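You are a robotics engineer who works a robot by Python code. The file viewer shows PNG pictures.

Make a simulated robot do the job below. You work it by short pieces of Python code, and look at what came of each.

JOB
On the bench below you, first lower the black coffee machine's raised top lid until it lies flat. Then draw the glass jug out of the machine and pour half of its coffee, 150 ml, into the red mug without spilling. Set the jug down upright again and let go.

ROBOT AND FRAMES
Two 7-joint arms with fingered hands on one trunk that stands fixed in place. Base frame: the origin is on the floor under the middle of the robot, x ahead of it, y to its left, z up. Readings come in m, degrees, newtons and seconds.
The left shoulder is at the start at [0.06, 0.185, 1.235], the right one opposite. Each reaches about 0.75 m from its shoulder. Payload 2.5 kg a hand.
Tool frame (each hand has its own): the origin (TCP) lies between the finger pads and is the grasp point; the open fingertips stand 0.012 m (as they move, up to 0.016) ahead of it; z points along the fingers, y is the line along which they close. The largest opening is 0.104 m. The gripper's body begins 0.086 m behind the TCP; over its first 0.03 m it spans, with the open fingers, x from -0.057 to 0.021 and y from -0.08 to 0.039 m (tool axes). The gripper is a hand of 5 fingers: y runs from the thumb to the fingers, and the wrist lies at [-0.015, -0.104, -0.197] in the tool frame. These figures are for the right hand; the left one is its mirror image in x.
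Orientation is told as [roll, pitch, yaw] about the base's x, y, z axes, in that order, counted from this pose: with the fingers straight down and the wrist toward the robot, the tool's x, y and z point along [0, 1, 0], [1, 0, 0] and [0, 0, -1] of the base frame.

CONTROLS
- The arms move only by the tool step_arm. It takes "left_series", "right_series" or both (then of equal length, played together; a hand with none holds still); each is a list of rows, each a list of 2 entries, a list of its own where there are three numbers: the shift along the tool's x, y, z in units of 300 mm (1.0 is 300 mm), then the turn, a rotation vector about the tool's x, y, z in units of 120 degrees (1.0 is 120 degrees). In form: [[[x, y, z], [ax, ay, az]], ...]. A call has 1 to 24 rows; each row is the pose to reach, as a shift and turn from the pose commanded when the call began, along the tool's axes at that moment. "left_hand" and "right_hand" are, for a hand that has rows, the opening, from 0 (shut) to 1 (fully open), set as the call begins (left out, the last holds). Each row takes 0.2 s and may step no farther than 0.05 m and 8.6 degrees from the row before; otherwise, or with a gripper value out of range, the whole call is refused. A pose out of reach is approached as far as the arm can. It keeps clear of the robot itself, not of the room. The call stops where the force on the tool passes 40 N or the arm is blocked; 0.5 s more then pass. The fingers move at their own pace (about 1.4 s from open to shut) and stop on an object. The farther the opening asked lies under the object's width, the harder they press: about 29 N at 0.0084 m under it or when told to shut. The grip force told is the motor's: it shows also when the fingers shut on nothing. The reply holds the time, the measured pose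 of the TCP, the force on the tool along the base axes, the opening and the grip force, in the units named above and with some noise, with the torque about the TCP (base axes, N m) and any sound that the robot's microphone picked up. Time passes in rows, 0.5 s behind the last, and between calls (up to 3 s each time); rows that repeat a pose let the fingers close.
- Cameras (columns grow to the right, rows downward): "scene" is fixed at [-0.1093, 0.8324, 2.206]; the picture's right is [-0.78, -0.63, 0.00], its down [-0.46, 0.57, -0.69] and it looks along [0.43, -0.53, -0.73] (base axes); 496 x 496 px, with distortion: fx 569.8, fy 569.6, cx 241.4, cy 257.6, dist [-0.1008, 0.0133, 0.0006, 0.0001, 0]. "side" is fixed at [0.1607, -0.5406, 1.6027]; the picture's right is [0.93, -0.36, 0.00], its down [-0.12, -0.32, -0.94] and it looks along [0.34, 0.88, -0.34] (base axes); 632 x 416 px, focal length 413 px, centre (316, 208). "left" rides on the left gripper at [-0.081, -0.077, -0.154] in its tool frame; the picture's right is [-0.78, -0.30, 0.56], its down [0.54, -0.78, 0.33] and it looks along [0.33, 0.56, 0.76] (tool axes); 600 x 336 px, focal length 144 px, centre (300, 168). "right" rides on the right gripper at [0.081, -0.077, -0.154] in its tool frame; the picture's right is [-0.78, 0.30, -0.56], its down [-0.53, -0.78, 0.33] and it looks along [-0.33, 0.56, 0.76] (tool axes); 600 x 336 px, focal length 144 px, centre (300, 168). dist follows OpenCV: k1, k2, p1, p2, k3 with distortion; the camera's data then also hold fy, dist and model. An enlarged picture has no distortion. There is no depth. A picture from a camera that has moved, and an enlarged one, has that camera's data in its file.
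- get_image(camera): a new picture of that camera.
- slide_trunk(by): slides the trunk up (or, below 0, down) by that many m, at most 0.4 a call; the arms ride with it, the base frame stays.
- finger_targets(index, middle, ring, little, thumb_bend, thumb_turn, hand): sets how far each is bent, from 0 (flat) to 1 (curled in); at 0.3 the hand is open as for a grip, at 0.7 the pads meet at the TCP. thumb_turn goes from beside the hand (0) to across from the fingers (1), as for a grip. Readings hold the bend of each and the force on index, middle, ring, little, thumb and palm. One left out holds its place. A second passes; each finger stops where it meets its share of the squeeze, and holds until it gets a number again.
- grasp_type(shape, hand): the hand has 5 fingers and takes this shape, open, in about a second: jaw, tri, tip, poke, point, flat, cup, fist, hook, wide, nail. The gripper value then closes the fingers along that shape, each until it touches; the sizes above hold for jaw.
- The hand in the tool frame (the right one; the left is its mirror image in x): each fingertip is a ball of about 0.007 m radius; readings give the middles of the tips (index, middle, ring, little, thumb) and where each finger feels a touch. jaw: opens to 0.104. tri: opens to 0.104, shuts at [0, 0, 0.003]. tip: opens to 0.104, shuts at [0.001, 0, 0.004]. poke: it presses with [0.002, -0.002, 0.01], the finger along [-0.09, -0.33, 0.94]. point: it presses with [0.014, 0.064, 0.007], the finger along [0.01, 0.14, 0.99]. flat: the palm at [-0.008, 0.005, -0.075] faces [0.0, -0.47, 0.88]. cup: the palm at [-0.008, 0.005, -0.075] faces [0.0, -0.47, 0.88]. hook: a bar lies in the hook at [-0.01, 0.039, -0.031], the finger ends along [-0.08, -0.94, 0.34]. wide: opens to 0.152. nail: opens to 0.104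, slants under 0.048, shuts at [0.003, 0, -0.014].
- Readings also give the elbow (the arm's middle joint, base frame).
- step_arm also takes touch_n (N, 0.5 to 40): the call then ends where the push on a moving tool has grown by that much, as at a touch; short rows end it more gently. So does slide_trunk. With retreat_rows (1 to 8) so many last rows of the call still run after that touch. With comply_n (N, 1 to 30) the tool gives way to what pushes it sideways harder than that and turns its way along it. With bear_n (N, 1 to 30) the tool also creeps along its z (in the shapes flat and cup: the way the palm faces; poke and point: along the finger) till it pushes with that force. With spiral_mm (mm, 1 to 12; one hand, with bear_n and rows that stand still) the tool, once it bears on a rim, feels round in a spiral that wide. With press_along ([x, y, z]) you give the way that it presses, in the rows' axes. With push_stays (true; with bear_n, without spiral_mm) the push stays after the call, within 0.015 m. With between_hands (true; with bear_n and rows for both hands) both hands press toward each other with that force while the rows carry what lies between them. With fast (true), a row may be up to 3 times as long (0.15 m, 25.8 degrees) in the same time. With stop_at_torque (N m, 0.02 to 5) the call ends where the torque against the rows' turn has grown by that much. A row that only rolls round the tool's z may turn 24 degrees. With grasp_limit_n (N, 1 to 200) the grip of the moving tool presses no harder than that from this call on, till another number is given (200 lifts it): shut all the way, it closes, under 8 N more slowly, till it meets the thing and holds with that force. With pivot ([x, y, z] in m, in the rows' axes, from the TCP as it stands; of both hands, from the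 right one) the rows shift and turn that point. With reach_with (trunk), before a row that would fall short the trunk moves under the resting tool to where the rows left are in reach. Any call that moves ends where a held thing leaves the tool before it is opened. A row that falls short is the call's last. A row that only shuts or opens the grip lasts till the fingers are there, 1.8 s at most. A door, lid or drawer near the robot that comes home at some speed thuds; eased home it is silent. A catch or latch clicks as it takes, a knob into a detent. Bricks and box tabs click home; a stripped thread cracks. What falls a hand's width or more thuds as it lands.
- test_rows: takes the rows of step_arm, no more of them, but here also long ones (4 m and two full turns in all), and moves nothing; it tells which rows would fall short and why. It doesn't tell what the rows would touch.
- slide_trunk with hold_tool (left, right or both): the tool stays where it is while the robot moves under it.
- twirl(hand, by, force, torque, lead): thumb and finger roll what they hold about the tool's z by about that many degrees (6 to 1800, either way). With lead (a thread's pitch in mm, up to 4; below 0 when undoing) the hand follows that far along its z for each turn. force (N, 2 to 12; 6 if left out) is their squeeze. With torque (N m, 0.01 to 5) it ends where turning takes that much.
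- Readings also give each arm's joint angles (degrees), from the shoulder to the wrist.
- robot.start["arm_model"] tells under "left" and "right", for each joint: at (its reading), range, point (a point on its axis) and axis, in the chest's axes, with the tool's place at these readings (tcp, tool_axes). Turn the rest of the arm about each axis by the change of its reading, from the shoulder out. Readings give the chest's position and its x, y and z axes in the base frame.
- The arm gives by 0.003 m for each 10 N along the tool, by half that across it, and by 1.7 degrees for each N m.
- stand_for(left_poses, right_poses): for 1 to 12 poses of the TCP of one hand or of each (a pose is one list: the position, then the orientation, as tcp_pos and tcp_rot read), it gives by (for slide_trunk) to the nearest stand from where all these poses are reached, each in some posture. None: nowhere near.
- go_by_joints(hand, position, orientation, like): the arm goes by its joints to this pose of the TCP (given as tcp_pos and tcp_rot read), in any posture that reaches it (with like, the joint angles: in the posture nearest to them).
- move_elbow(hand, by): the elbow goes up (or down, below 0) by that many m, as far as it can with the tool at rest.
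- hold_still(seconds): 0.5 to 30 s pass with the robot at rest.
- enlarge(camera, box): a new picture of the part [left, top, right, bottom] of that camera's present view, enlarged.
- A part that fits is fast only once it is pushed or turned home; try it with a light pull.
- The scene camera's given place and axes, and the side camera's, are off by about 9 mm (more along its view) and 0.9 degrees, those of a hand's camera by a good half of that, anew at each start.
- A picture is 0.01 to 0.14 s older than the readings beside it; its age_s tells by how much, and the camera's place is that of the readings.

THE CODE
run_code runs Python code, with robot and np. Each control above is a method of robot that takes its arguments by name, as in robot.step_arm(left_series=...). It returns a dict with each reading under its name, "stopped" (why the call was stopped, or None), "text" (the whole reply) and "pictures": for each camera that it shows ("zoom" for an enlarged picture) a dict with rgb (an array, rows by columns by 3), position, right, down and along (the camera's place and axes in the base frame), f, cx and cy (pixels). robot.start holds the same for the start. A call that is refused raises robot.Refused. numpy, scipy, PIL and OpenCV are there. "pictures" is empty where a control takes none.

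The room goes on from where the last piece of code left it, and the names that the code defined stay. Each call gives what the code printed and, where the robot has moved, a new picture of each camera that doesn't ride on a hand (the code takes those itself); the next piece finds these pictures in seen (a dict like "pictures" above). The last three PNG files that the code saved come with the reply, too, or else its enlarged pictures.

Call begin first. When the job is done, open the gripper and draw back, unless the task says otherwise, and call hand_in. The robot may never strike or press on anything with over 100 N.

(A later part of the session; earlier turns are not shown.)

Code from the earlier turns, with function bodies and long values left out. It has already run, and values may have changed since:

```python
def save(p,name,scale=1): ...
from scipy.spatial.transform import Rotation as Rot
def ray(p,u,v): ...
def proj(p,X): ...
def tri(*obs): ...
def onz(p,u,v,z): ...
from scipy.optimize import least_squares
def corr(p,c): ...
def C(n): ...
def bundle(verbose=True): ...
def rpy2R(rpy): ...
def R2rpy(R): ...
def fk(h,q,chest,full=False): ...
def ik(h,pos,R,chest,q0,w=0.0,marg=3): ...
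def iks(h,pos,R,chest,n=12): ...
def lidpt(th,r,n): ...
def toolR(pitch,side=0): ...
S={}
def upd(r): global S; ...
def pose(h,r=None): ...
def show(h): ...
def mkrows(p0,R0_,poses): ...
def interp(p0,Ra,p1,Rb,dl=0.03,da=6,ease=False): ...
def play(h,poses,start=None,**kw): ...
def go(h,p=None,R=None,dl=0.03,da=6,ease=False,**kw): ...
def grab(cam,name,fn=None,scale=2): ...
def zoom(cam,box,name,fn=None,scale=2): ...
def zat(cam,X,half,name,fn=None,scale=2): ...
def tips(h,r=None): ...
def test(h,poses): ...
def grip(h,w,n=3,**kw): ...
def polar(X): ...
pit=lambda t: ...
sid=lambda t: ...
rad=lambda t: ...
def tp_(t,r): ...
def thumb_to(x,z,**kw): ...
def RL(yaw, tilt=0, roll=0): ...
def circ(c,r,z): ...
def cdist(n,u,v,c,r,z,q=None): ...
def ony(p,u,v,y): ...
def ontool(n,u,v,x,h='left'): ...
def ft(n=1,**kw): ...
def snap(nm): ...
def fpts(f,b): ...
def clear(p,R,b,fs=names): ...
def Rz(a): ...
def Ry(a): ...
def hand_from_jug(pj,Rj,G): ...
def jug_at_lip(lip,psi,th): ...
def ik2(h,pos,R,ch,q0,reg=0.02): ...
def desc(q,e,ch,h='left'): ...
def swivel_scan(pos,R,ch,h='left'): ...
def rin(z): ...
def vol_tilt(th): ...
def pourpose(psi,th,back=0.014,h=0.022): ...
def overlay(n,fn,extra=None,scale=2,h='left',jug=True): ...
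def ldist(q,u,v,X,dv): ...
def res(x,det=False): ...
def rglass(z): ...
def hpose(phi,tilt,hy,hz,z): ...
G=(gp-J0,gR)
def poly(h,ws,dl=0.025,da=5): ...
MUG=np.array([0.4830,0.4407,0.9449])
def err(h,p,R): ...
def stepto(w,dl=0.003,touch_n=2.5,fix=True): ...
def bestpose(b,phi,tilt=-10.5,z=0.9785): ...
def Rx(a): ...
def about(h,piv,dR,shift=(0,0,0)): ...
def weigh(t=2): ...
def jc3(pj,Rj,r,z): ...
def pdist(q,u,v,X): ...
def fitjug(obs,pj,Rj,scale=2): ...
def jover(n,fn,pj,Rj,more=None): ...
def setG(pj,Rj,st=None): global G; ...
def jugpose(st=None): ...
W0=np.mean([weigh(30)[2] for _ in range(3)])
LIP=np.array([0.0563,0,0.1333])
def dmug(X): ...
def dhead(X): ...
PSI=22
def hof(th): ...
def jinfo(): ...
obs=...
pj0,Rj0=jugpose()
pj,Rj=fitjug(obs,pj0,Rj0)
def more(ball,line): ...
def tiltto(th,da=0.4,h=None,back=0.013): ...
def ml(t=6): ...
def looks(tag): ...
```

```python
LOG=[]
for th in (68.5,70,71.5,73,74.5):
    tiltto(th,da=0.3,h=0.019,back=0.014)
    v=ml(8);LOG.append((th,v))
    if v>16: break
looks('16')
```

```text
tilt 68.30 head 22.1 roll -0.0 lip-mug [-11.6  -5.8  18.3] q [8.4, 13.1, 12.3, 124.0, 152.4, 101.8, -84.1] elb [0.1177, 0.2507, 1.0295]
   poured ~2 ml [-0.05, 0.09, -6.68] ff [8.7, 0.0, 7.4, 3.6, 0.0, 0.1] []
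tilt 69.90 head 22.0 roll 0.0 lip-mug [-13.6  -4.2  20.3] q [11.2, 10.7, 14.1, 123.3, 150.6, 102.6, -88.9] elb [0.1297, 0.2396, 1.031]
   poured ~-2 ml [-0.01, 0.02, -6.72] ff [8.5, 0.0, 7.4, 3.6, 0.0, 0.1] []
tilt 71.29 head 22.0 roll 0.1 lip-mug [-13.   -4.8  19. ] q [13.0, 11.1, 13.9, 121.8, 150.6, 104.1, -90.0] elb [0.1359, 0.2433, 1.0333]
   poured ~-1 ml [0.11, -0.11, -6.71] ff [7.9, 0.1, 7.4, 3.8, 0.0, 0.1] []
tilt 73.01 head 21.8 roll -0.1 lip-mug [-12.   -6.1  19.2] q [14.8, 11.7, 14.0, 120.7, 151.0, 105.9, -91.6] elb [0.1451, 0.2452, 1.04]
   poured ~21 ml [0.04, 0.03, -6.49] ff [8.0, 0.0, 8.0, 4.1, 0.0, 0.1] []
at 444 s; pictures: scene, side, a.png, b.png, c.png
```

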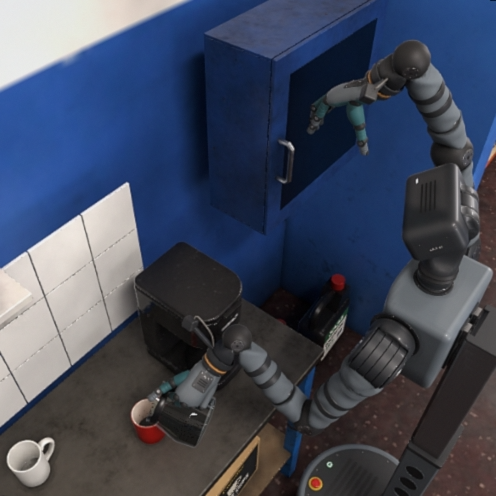

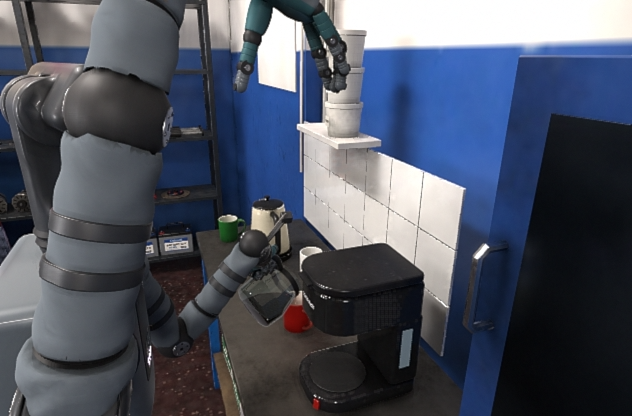

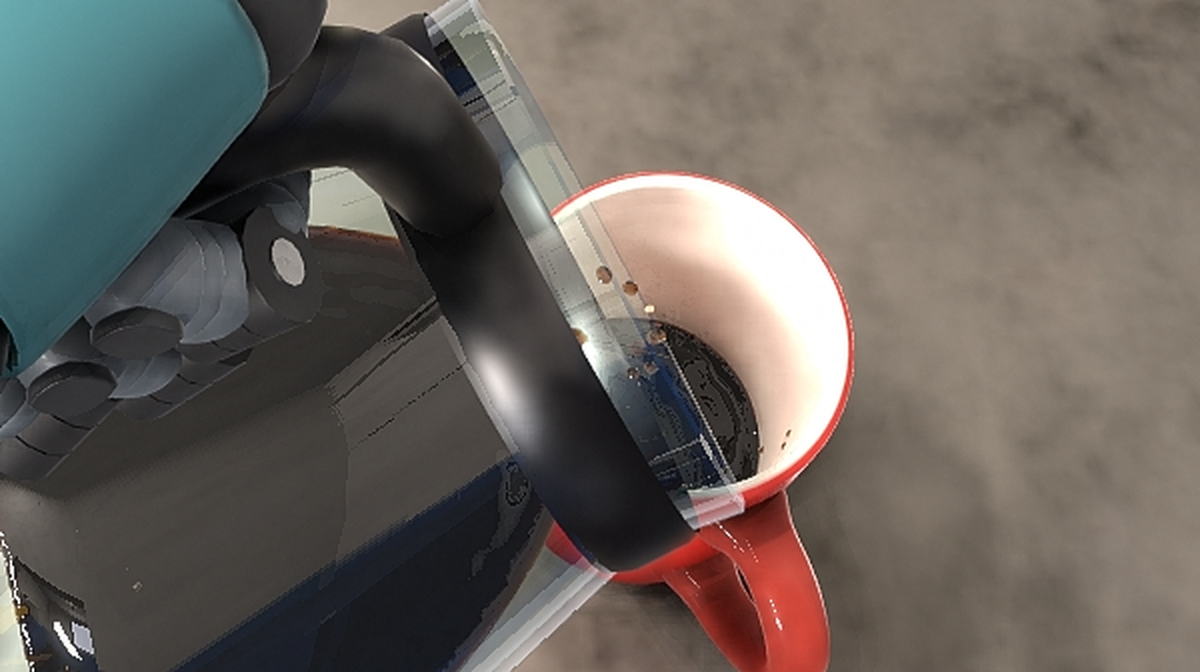

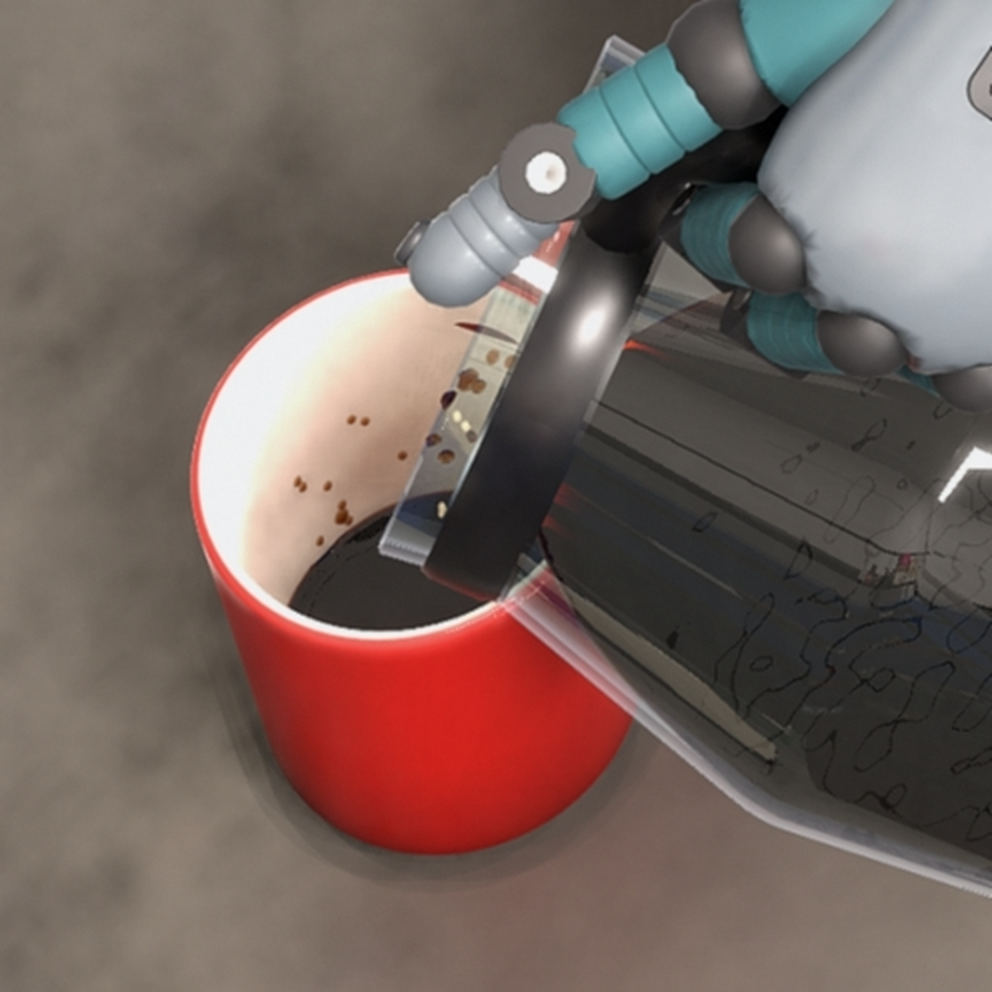

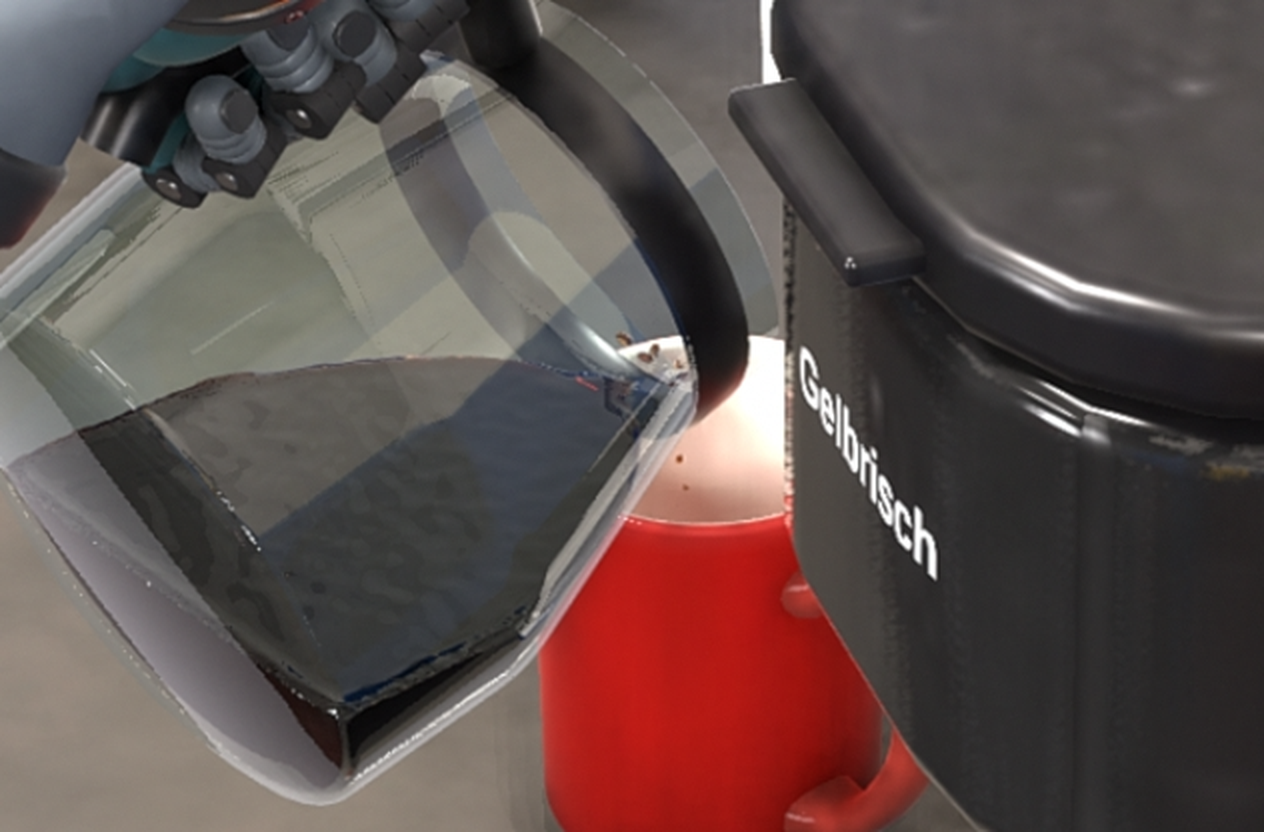

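```python
v=ml(8)
for th in (74.5,76,77.3,78.5):
    tiltto(th,da=0.2,h=0.017,back=0.011)
    upd(robot.hold_still(seconds=2))
    v=ml(8);LOG.append((th,v))
    if v>85: break
looks('17')
```

```text
poured ~32 ml [0.05, 0.07, -6.39] ff [7.5, 0.0, 7.5, 3.6, 0.1, 0.0] []
tilt 74.39 head 22.1 roll 0.2 lip-mug [-10.3  -3.7  18.9] q [16.9, 12.1, 13.5, 118.6, 150.5, 107.1, -92.1] elb [0.1532, 0.246, 1.0416]
   poured ~44 ml [0.08, 0.05, -6.27] ff [7.2, 0.0, 7.5, 3.9, 0.0, 0.1] []
tilt 75.93 head 22.0 roll -0.3 lip-mug [-10.5  -5.2  14.9] q [18.3, 12.4, 13.9, 117.1, 151.2, 108.1, -93.3] elb [0.1612, 0.2479, 1.0468]
   poured ~73 ml [-0.07, 0.01, -5.98] ff [7.0, 0.0, 9.2, 4.0, 0.1, 0.0] []
tilt 77.31 head 21.9 roll -0.1 lip-mug [-10.9  -3.9  16.4] q [20.4, 10.1, 15.6, 115.7, 148.6, 107.7, -97.2] elb [0.1718, 0.2345, 1.0476]
   poured ~76 ml [-0.07, 0.1, -5.95] ff [7.0, 0.1, 8.9, 5.2, 0.1, 0.0] []
tilt 78.58 head 22.1 roll 0.4 lip-mug [-9.9 -3.2 16.5] q [22.0, 10.5, 15.0, 114.2, 147.9, 108.9, -97.7] elb [0.1766, 0.2393, 1.051]
   poured ~81 ml [0.01, -0.1, -5.91] ff [7.0, 0.0, 9.8, 4.6, 0.1, 0.1] []
at 508 s; pictures: scene, side, a.png, b.png, c.png
```

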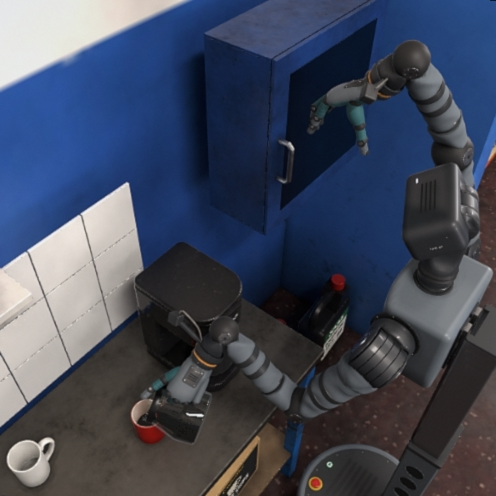

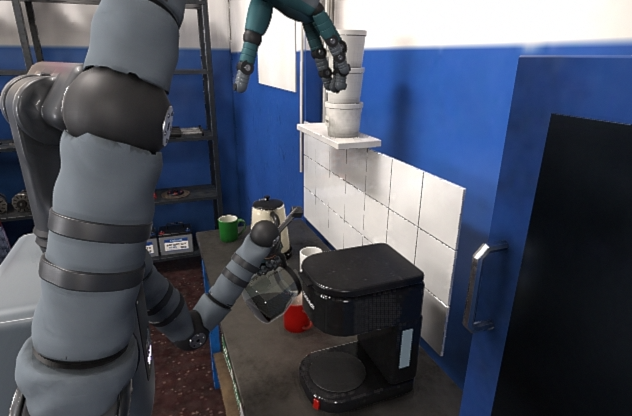

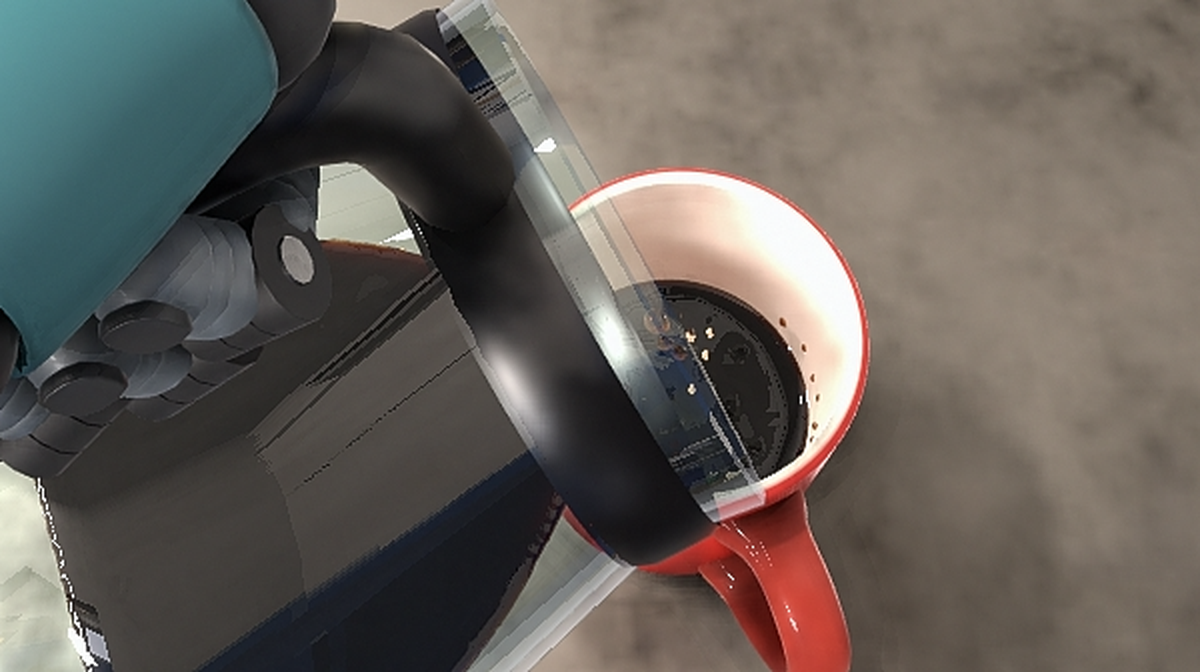

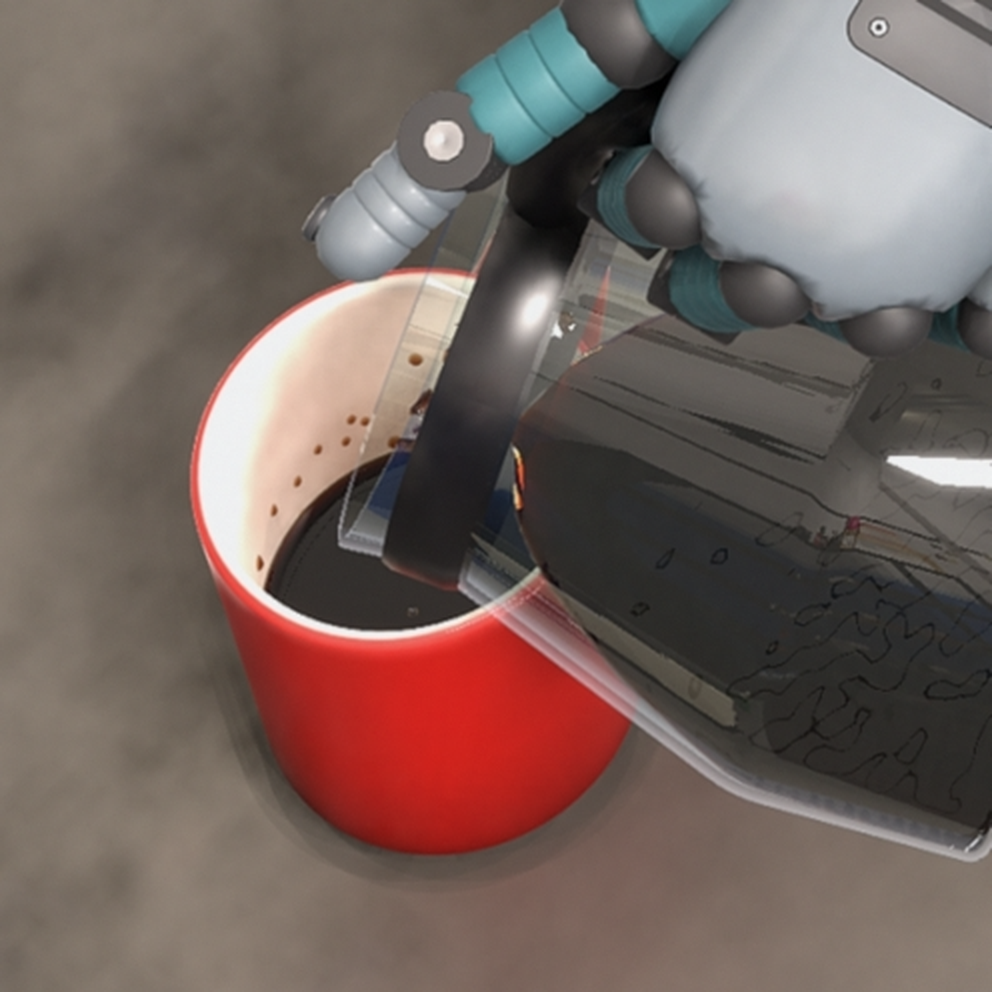

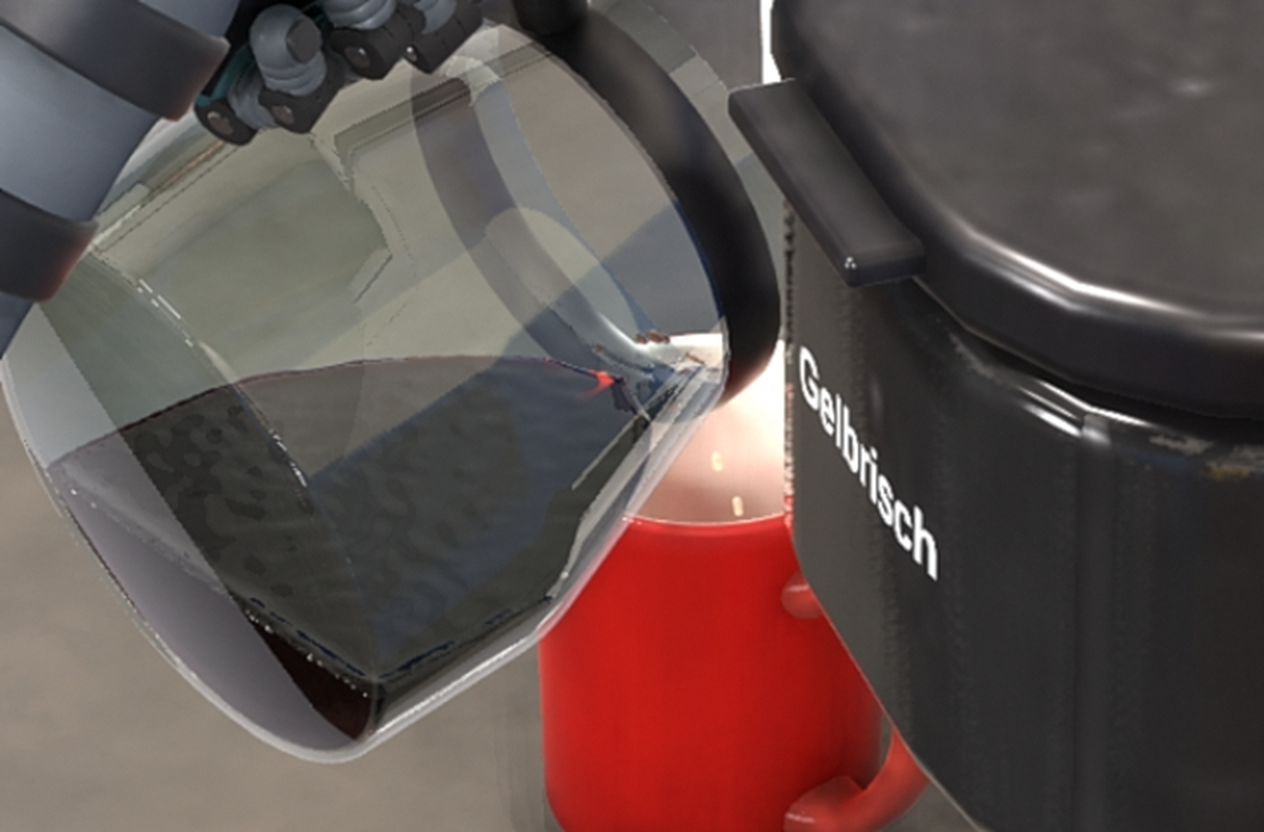

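```python
def level(pts):
    s=least_squares(lambda x:[cdist(n,u/2,v/2,MUG[:2],x[0],x[1]) for n,u,v in pts],[.035,.88],diff_step=1e-4)
    r,z=s.x;print('r %.4f z %.4f vol %.0f'%(r,z,np.pi*((r+0.0345)/2)**2*(z-0.8584)*1e6),s.fun.round(1));return s.x
level([('sc17',266,595),('sc17',290,522),('sc17',330,485),('sc17',385,455),('l17',615,288),('l17',680,280),('l17',750,305),('l17',795,370),('l17',807,415),('l17',780,470)])
level([('sc16',289,603),('sc16',330,548),('sc16',390,507),('l16',600,317),('l16',670,323),('l16',730,370),('l16',757,440)])
ml(25)
jover('l17','a.png',*jugpose(),more);jover('sc17','b.png',*jugpose(),more)
```

```text
r 0.0314 z 0.8913 vol 112 [0.9 0.8 0.5 1.  1.5 0.1 0.2 0.9 0.7 1.2]
r 0.0318 z 0.8696 vol 38 [0.6 0.6 0.7 2.6 0.8 1.2 1.4]
   poured ~96 ml [-0.06, 0.0, -5.76] ff [6.7, 0.1, 8.3, 4.8, 0.1, 0.1] []
at 534 s; pictures: scene, side, a.png, b.png
```

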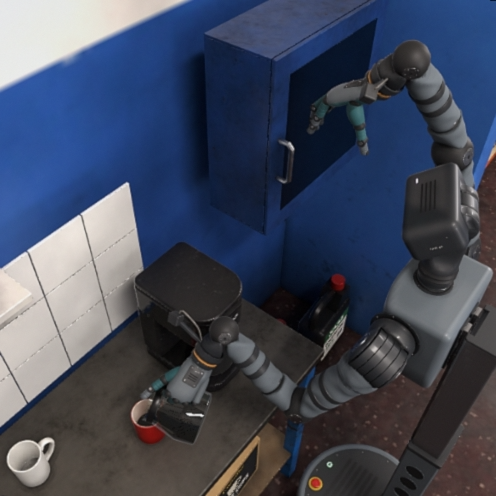

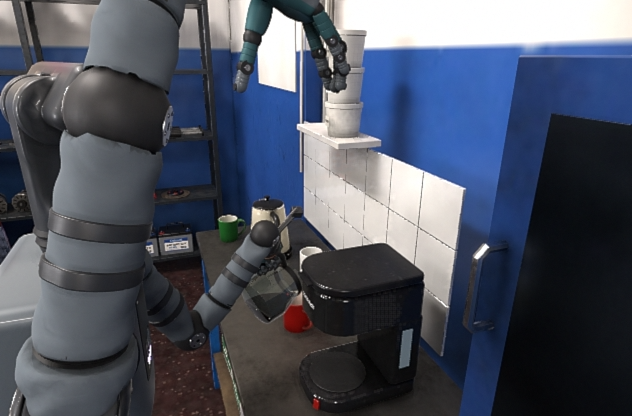

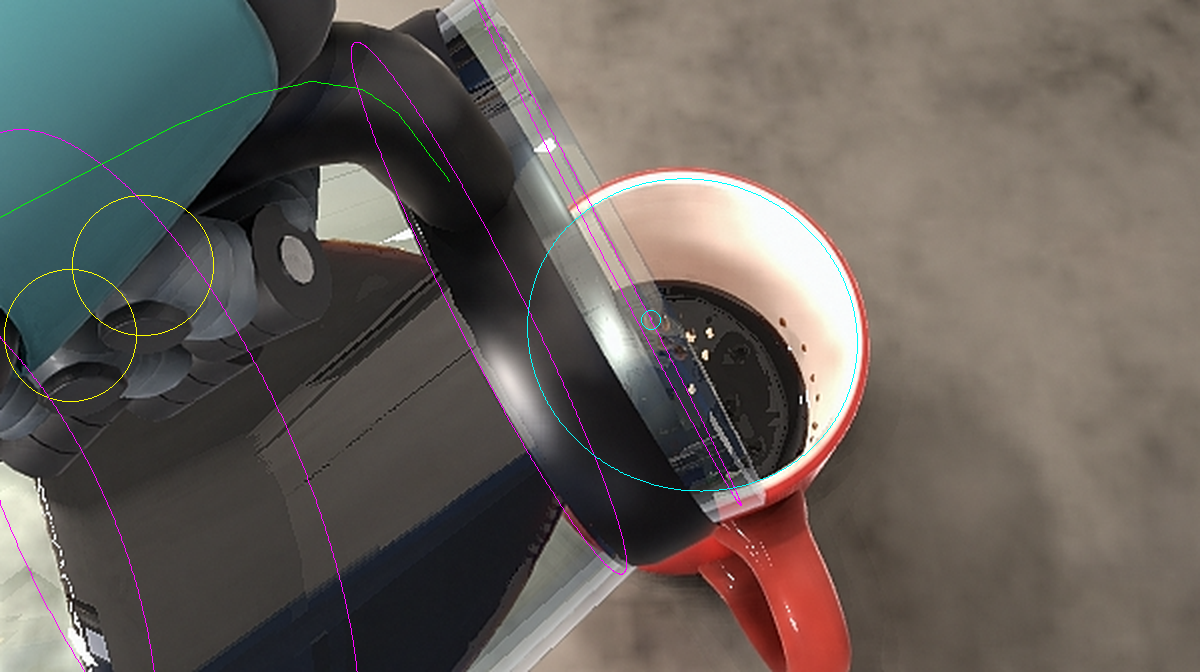

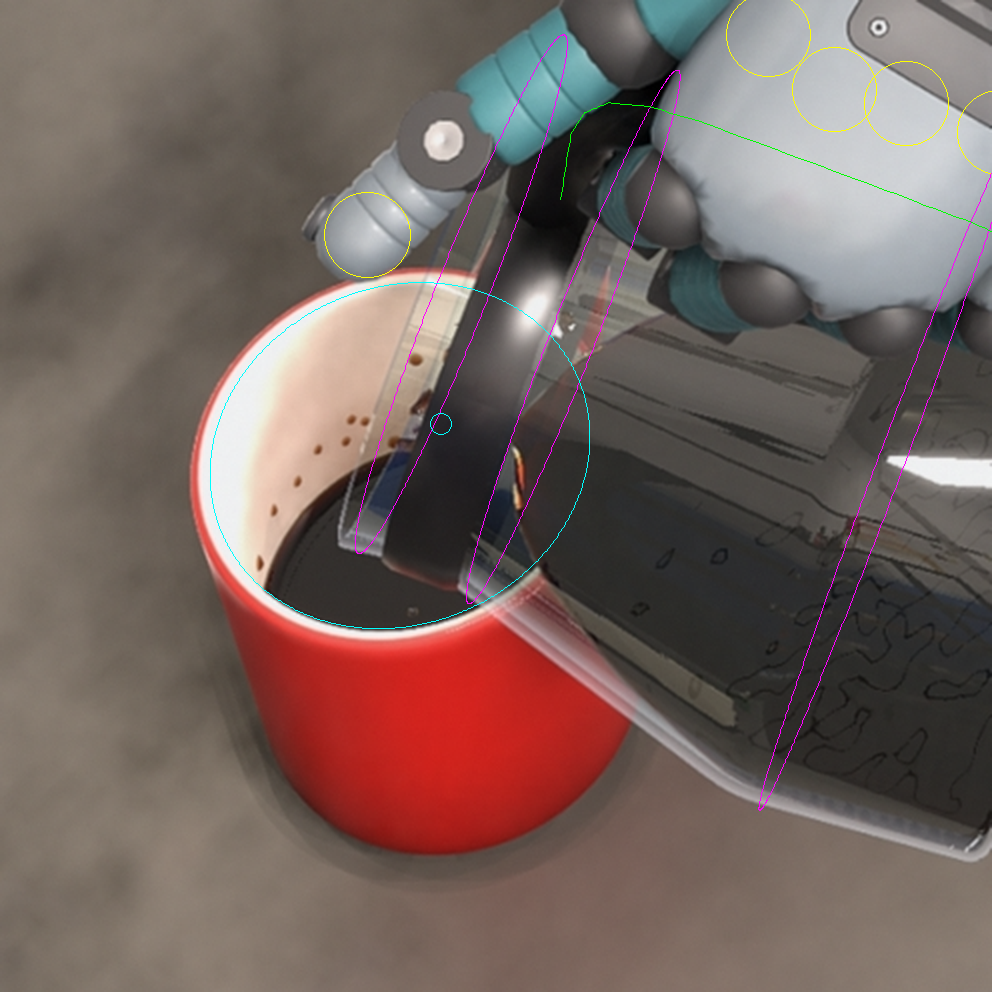

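```python
for th in (80,81.2,82.2):
    tiltto(th,da=0.15,h=0.016,back=0.014)
    upd(robot.hold_still(seconds=6))
    v=ml(15);LOG.append((th,v))
    if v>124: break
looks('18')
```

```text
tilt 79.91 head 22.1 roll 0.0 lip-mug [-13.3  -5.4  16.8] q [22.9, 10.8, 15.3, 113.8, 148.1, 110.5, -98.8] elb [0.1828, 0.242, 1.0537]
   poured ~106 ml [0.05, -0.02, -5.66] ff [6.2, 0.0, 7.9, 4.3, 0.0, 0.0] []
tilt 81.41 head 21.6 roll 0.1 lip-mug [-13.4  -5.5  14.3] q [24.2, 11.3, 15.2, 112.2, 148.3, 111.2, -99.9] elb [0.1887, 0.2447, 1.0517]
   poured ~119 ml [-0.03, 0.02, -5.53] ff [6.4, 0.0, 9.0, 4.5, 0.1, 0.0] []
tilt 81.79 head 22.2 roll 0.3 lip-mug [-11.1  -5.3  17.8] q [25.5, 11.4, 14.8, 111.0, 147.7, 111.9, -99.9] elb [0.1895, 0.2455, 1.0584]
   poured ~130 ml [-0.01, -0.01, -5.42] ff [6.2, 0.1, 8.8, 4.9, 0.0, 0.0] []
at 603 s; pictures: scene, side, a.png, b.png, c.png
```

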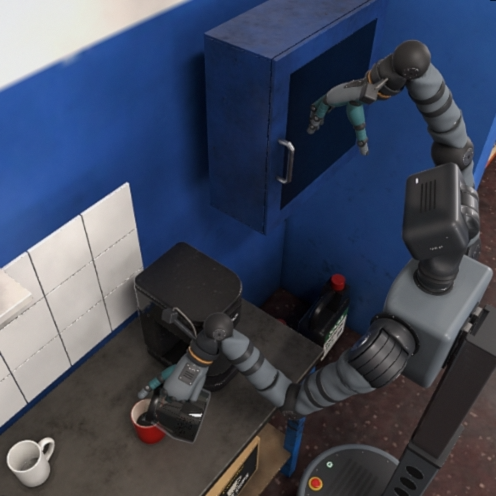

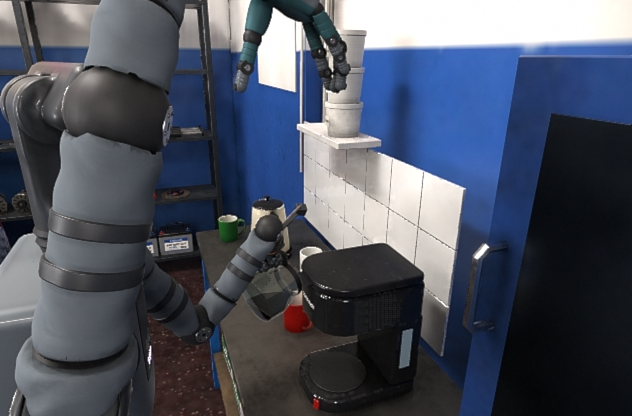

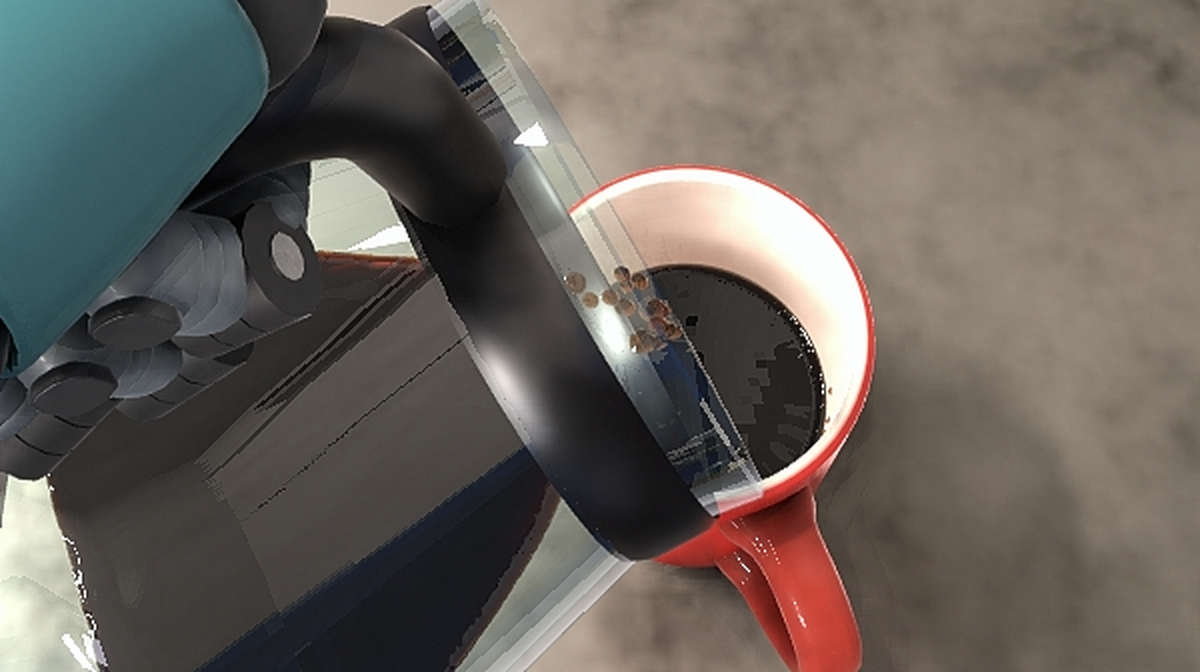

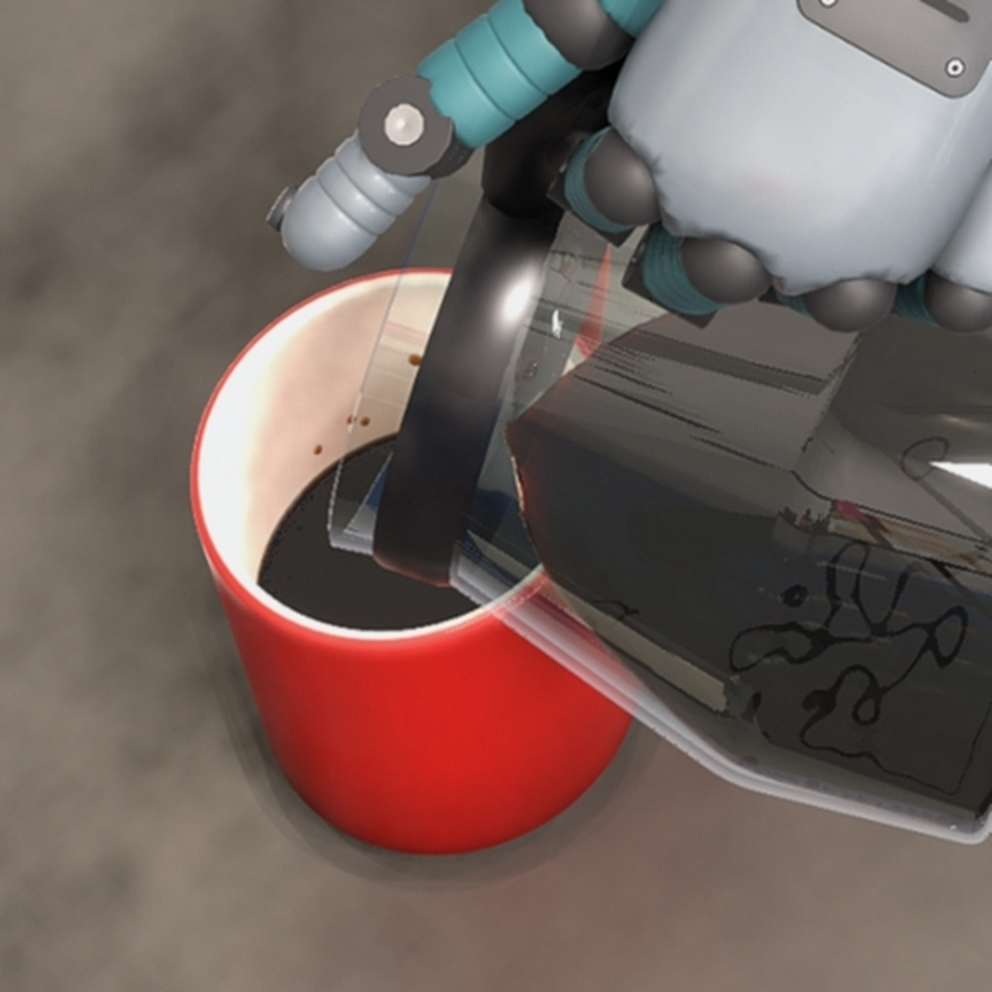

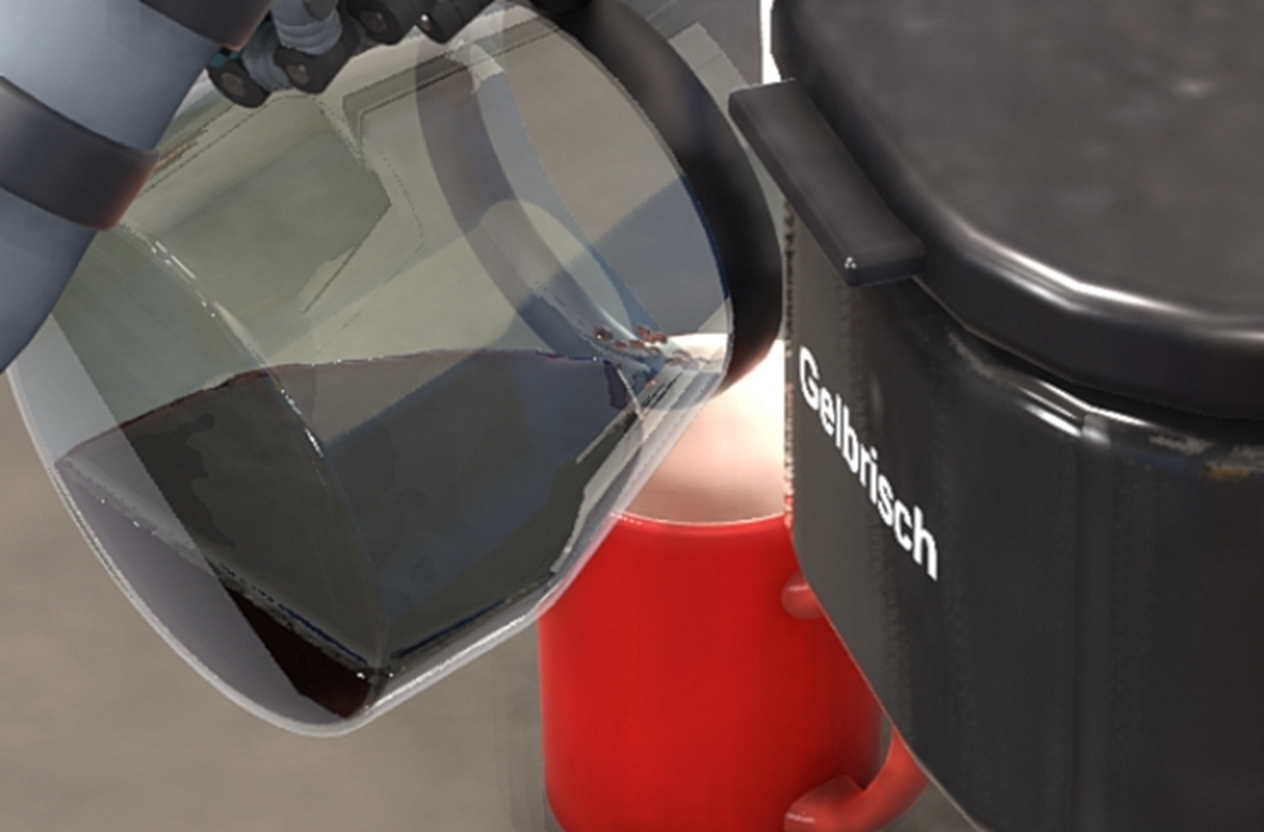

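```python
def level2(pts,r=0.034):
    s=least_squares(lambda x:[cdist(n,u/2,v/2,MUG[:2],r,x[0]) for n,u,v in pts],[.88],diff_step=1e-4)
    z=s.x[0];print('r %.4f z %.4f vol %.0f'%(r,z,np.pi*r*r*(z-0.8584)*1e6),s.fun.round(1))
pts=[('sc18',257,580),('sc18',280,516),('sc18',325,470),('sc18',395,435)]
level2(pts);level2([('sc17',266,595),('sc17',290,522),('sc17',330,485),('sc17',385,455)]);level2([('sc16',289,603),('sc16',330,548),('sc16',390,507)])
v=ml(30)
tiltto(82.8,da=0.15,h=0.017,back=0.0125);upd(robot.hold_still(seconds=8));v=ml(30)
```

```text
r 0.0340 z 0.8918 vol 121 [0.3 0.5 0.1 0.4]
r 0.0340 z 0.8851 vol 97 [0.6 0.7 0.  0.2]
r 0.0340 z 0.8638 vol 20 [0.1 0.2 0.1]
   poured ~131 ml [-0.03, 0.01, -5.41] ff [5.9, 0.0, 7.7, 4.5, 0.0, 0.0] []
tilt 82.91 head 22.1 roll -0.0 lip-mug [-12.5  -3.4  17.1] q [27.1, 9.6, 16.8, 109.9, 145.6, 111.2, -103.0] elb [0.2008, 0.2344, 1.061]
   poured ~130 ml [0.01, -0.01, -5.42] ff [6.0, 0.0, 9.3, 5.4, 0.0, 0.0] []
at 673 s; pictures: scene, side
```

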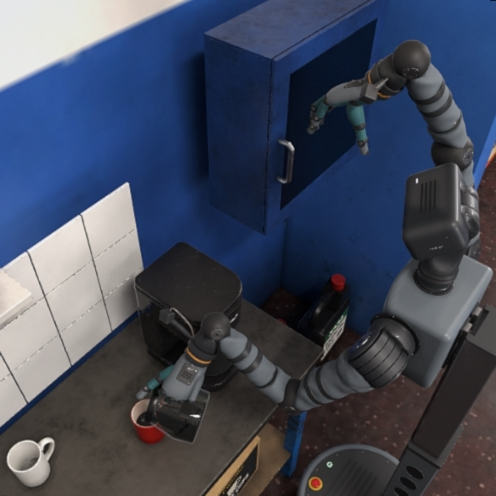

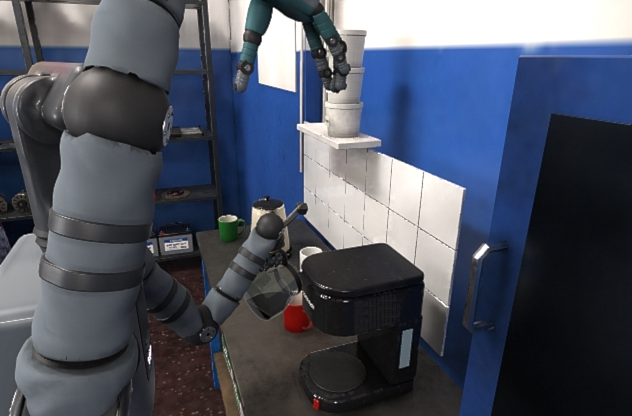

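```python
def nudge(d):
    pj,Rj=jugpose();L=pj+Rj@LIP
    go('left',*about('left',L,Rot.from_rotvec(np.radians(d)*Rz(PSI)[:,1]).as_matrix()),dl=0.003,da=0.15);jinfo()
for i in range(4):
    nudge(0.7);upd(robot.hold_still(seconds=8));v=ml(25)
    if v>=144: break
looks('19')
```

```text
tilt 84.02 head 22.1 roll -0.2 lip-mug [-13.9  -4.4  17. ] q [28.1, 9.9, 16.7, 108.8, 145.4, 112.0, -103.6] elb [0.2006, 0.2354, 1.0631]
   poured ~144 ml [-0.02, 0.0, -5.29] ff [5.9, 0.0, 9.4, 5.4, 0.0, 0.0] []
tilt 84.52 head 22.2 roll -0.1 lip-mug [-13.4  -4.3  16.3] q [28.7, 10.0, 16.5, 108.0, 145.2, 112.4, -103.7] elb [0.2037, 0.2369, 1.0663]
   poured ~148 ml [0.0, 0.02, -5.25] ff [5.6, 0.0, 8.7, 4.9, 0.0, 0.0] []
at 742 s; pictures: scene, side, a.png, b.png, c.png
```

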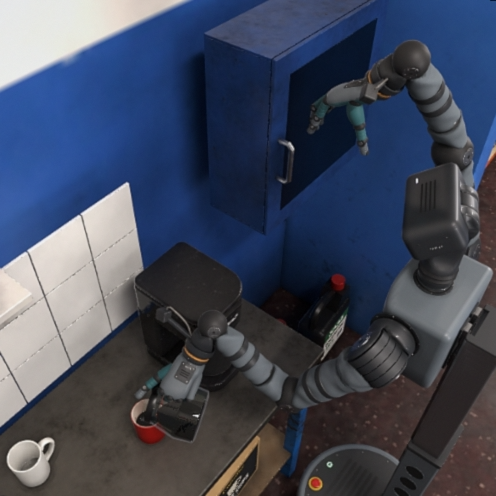

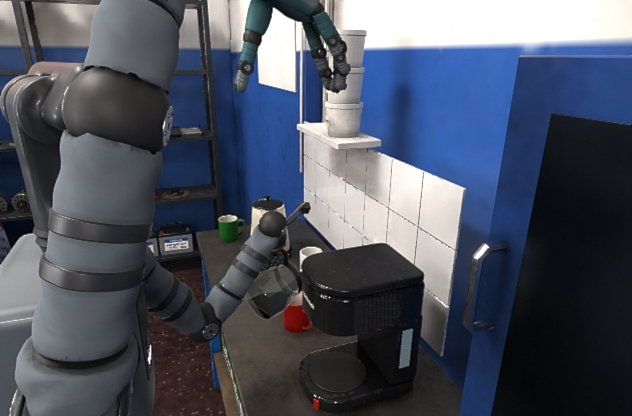

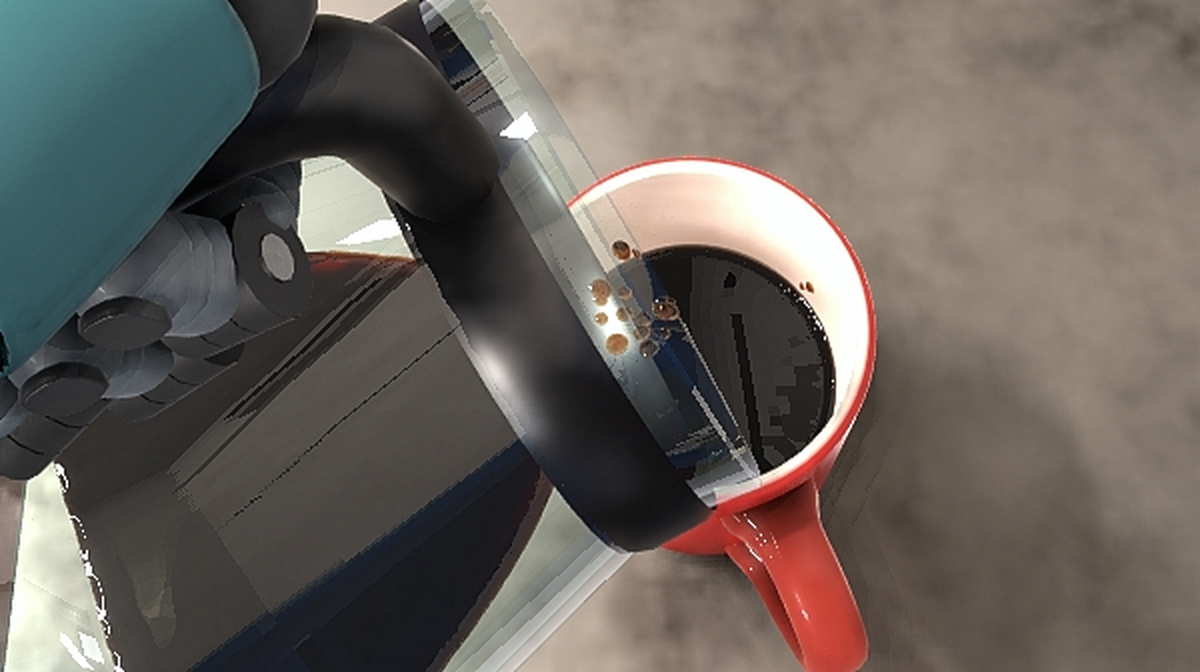

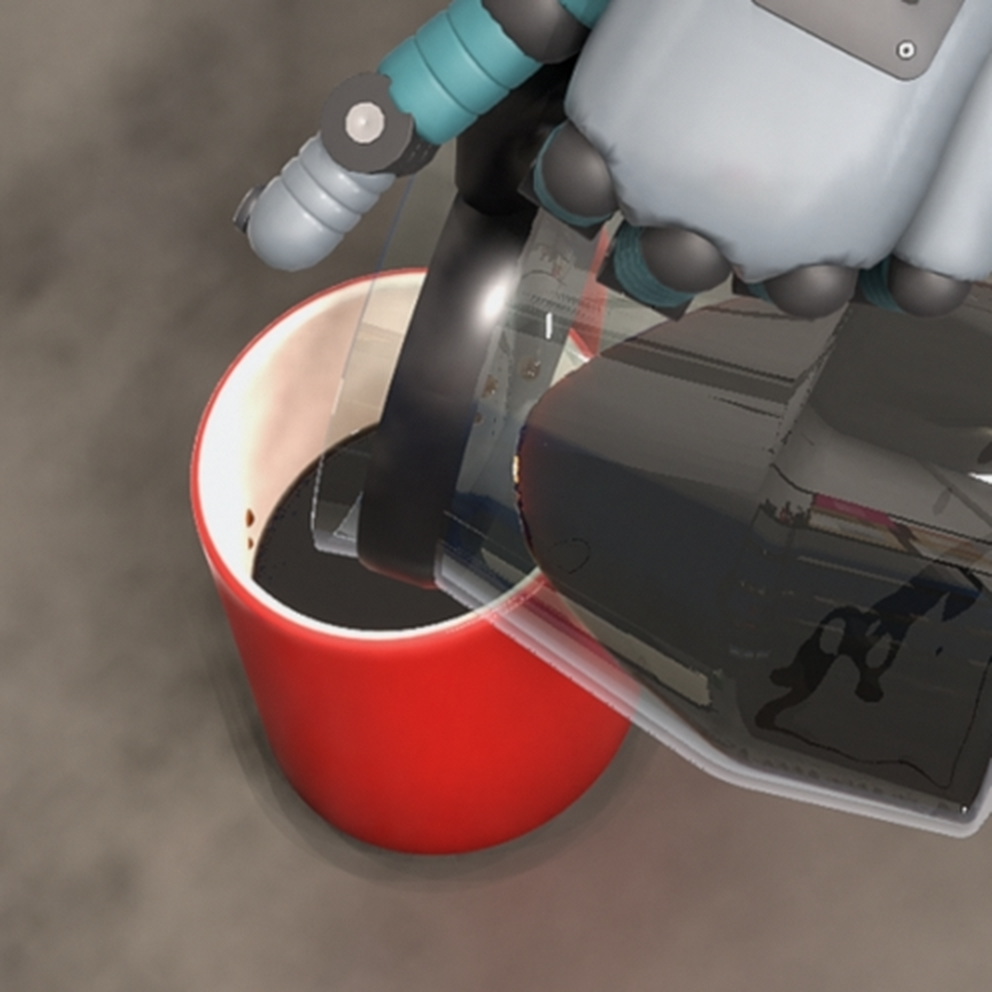

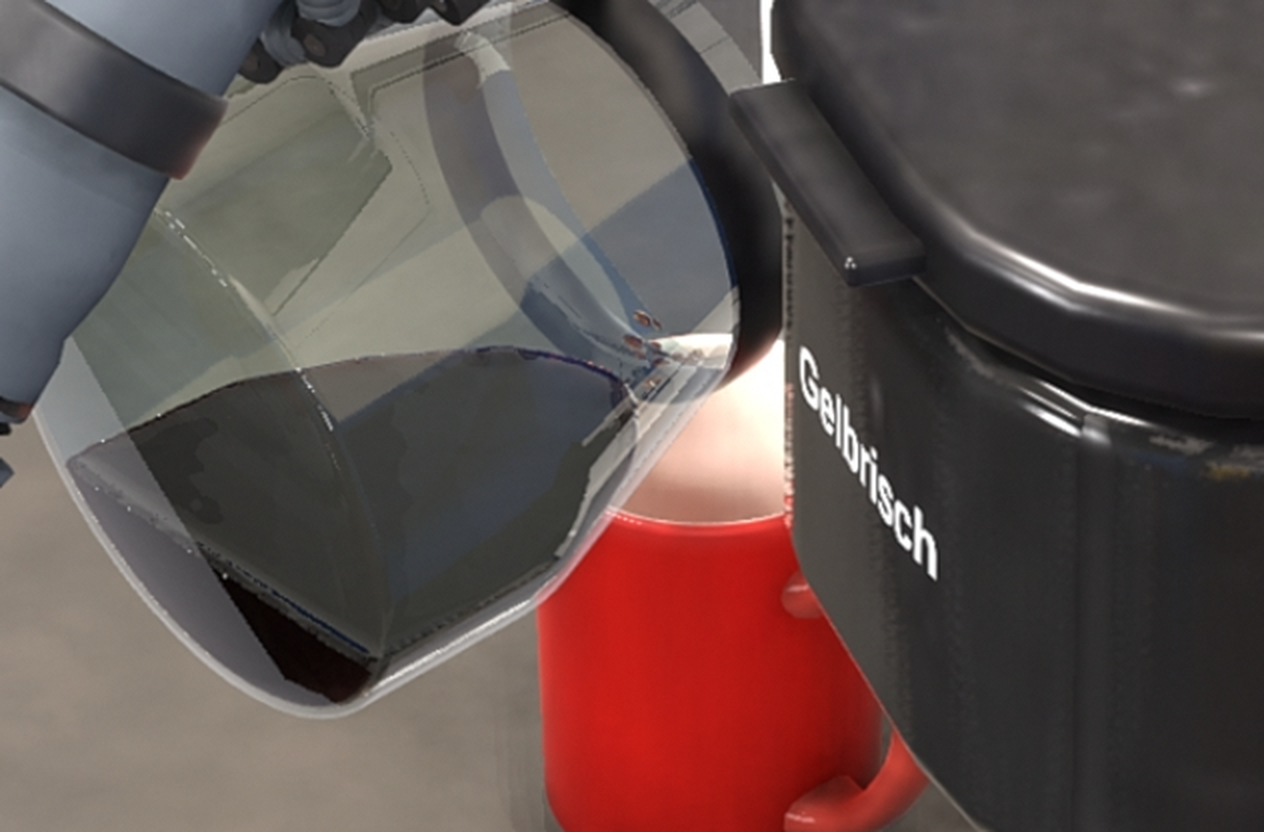

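```python
pts=[('sc19',253,575),('sc19',272,505),('sc19',320,456),('sc19',378,424)]
for r in (0.0335,0.034,0.035): level2(pts,r)
level(pts+[('l19',645,252),('l19',700,244),('l19',770,270),('l19',820,325),('l19',834,385),('l19',815,440)])
v=ml(30)
```

```text
r 0.0335 z 0.8992 vol 144 [0.3 0.9 0.2 0.5]
r 0.0340 z 0.8981 vol 144 [0.  0.8 0.2 0.4]
r 0.0350 z 0.8958 vol 144 [0.6 0.6 0.1 0.2]
r 0.0326 z 0.9015 vol 152 [0.9 0.9 0.5 0.9 0.8 0.5 0.6 0.4 0.  0.7]
   poured ~152 ml [0.04, 0.0, -5.21] ff [5.3, 0.0, 8.3, 4.7, 0.1, 0.0] []
at 773 s; pictures: scene, side
```

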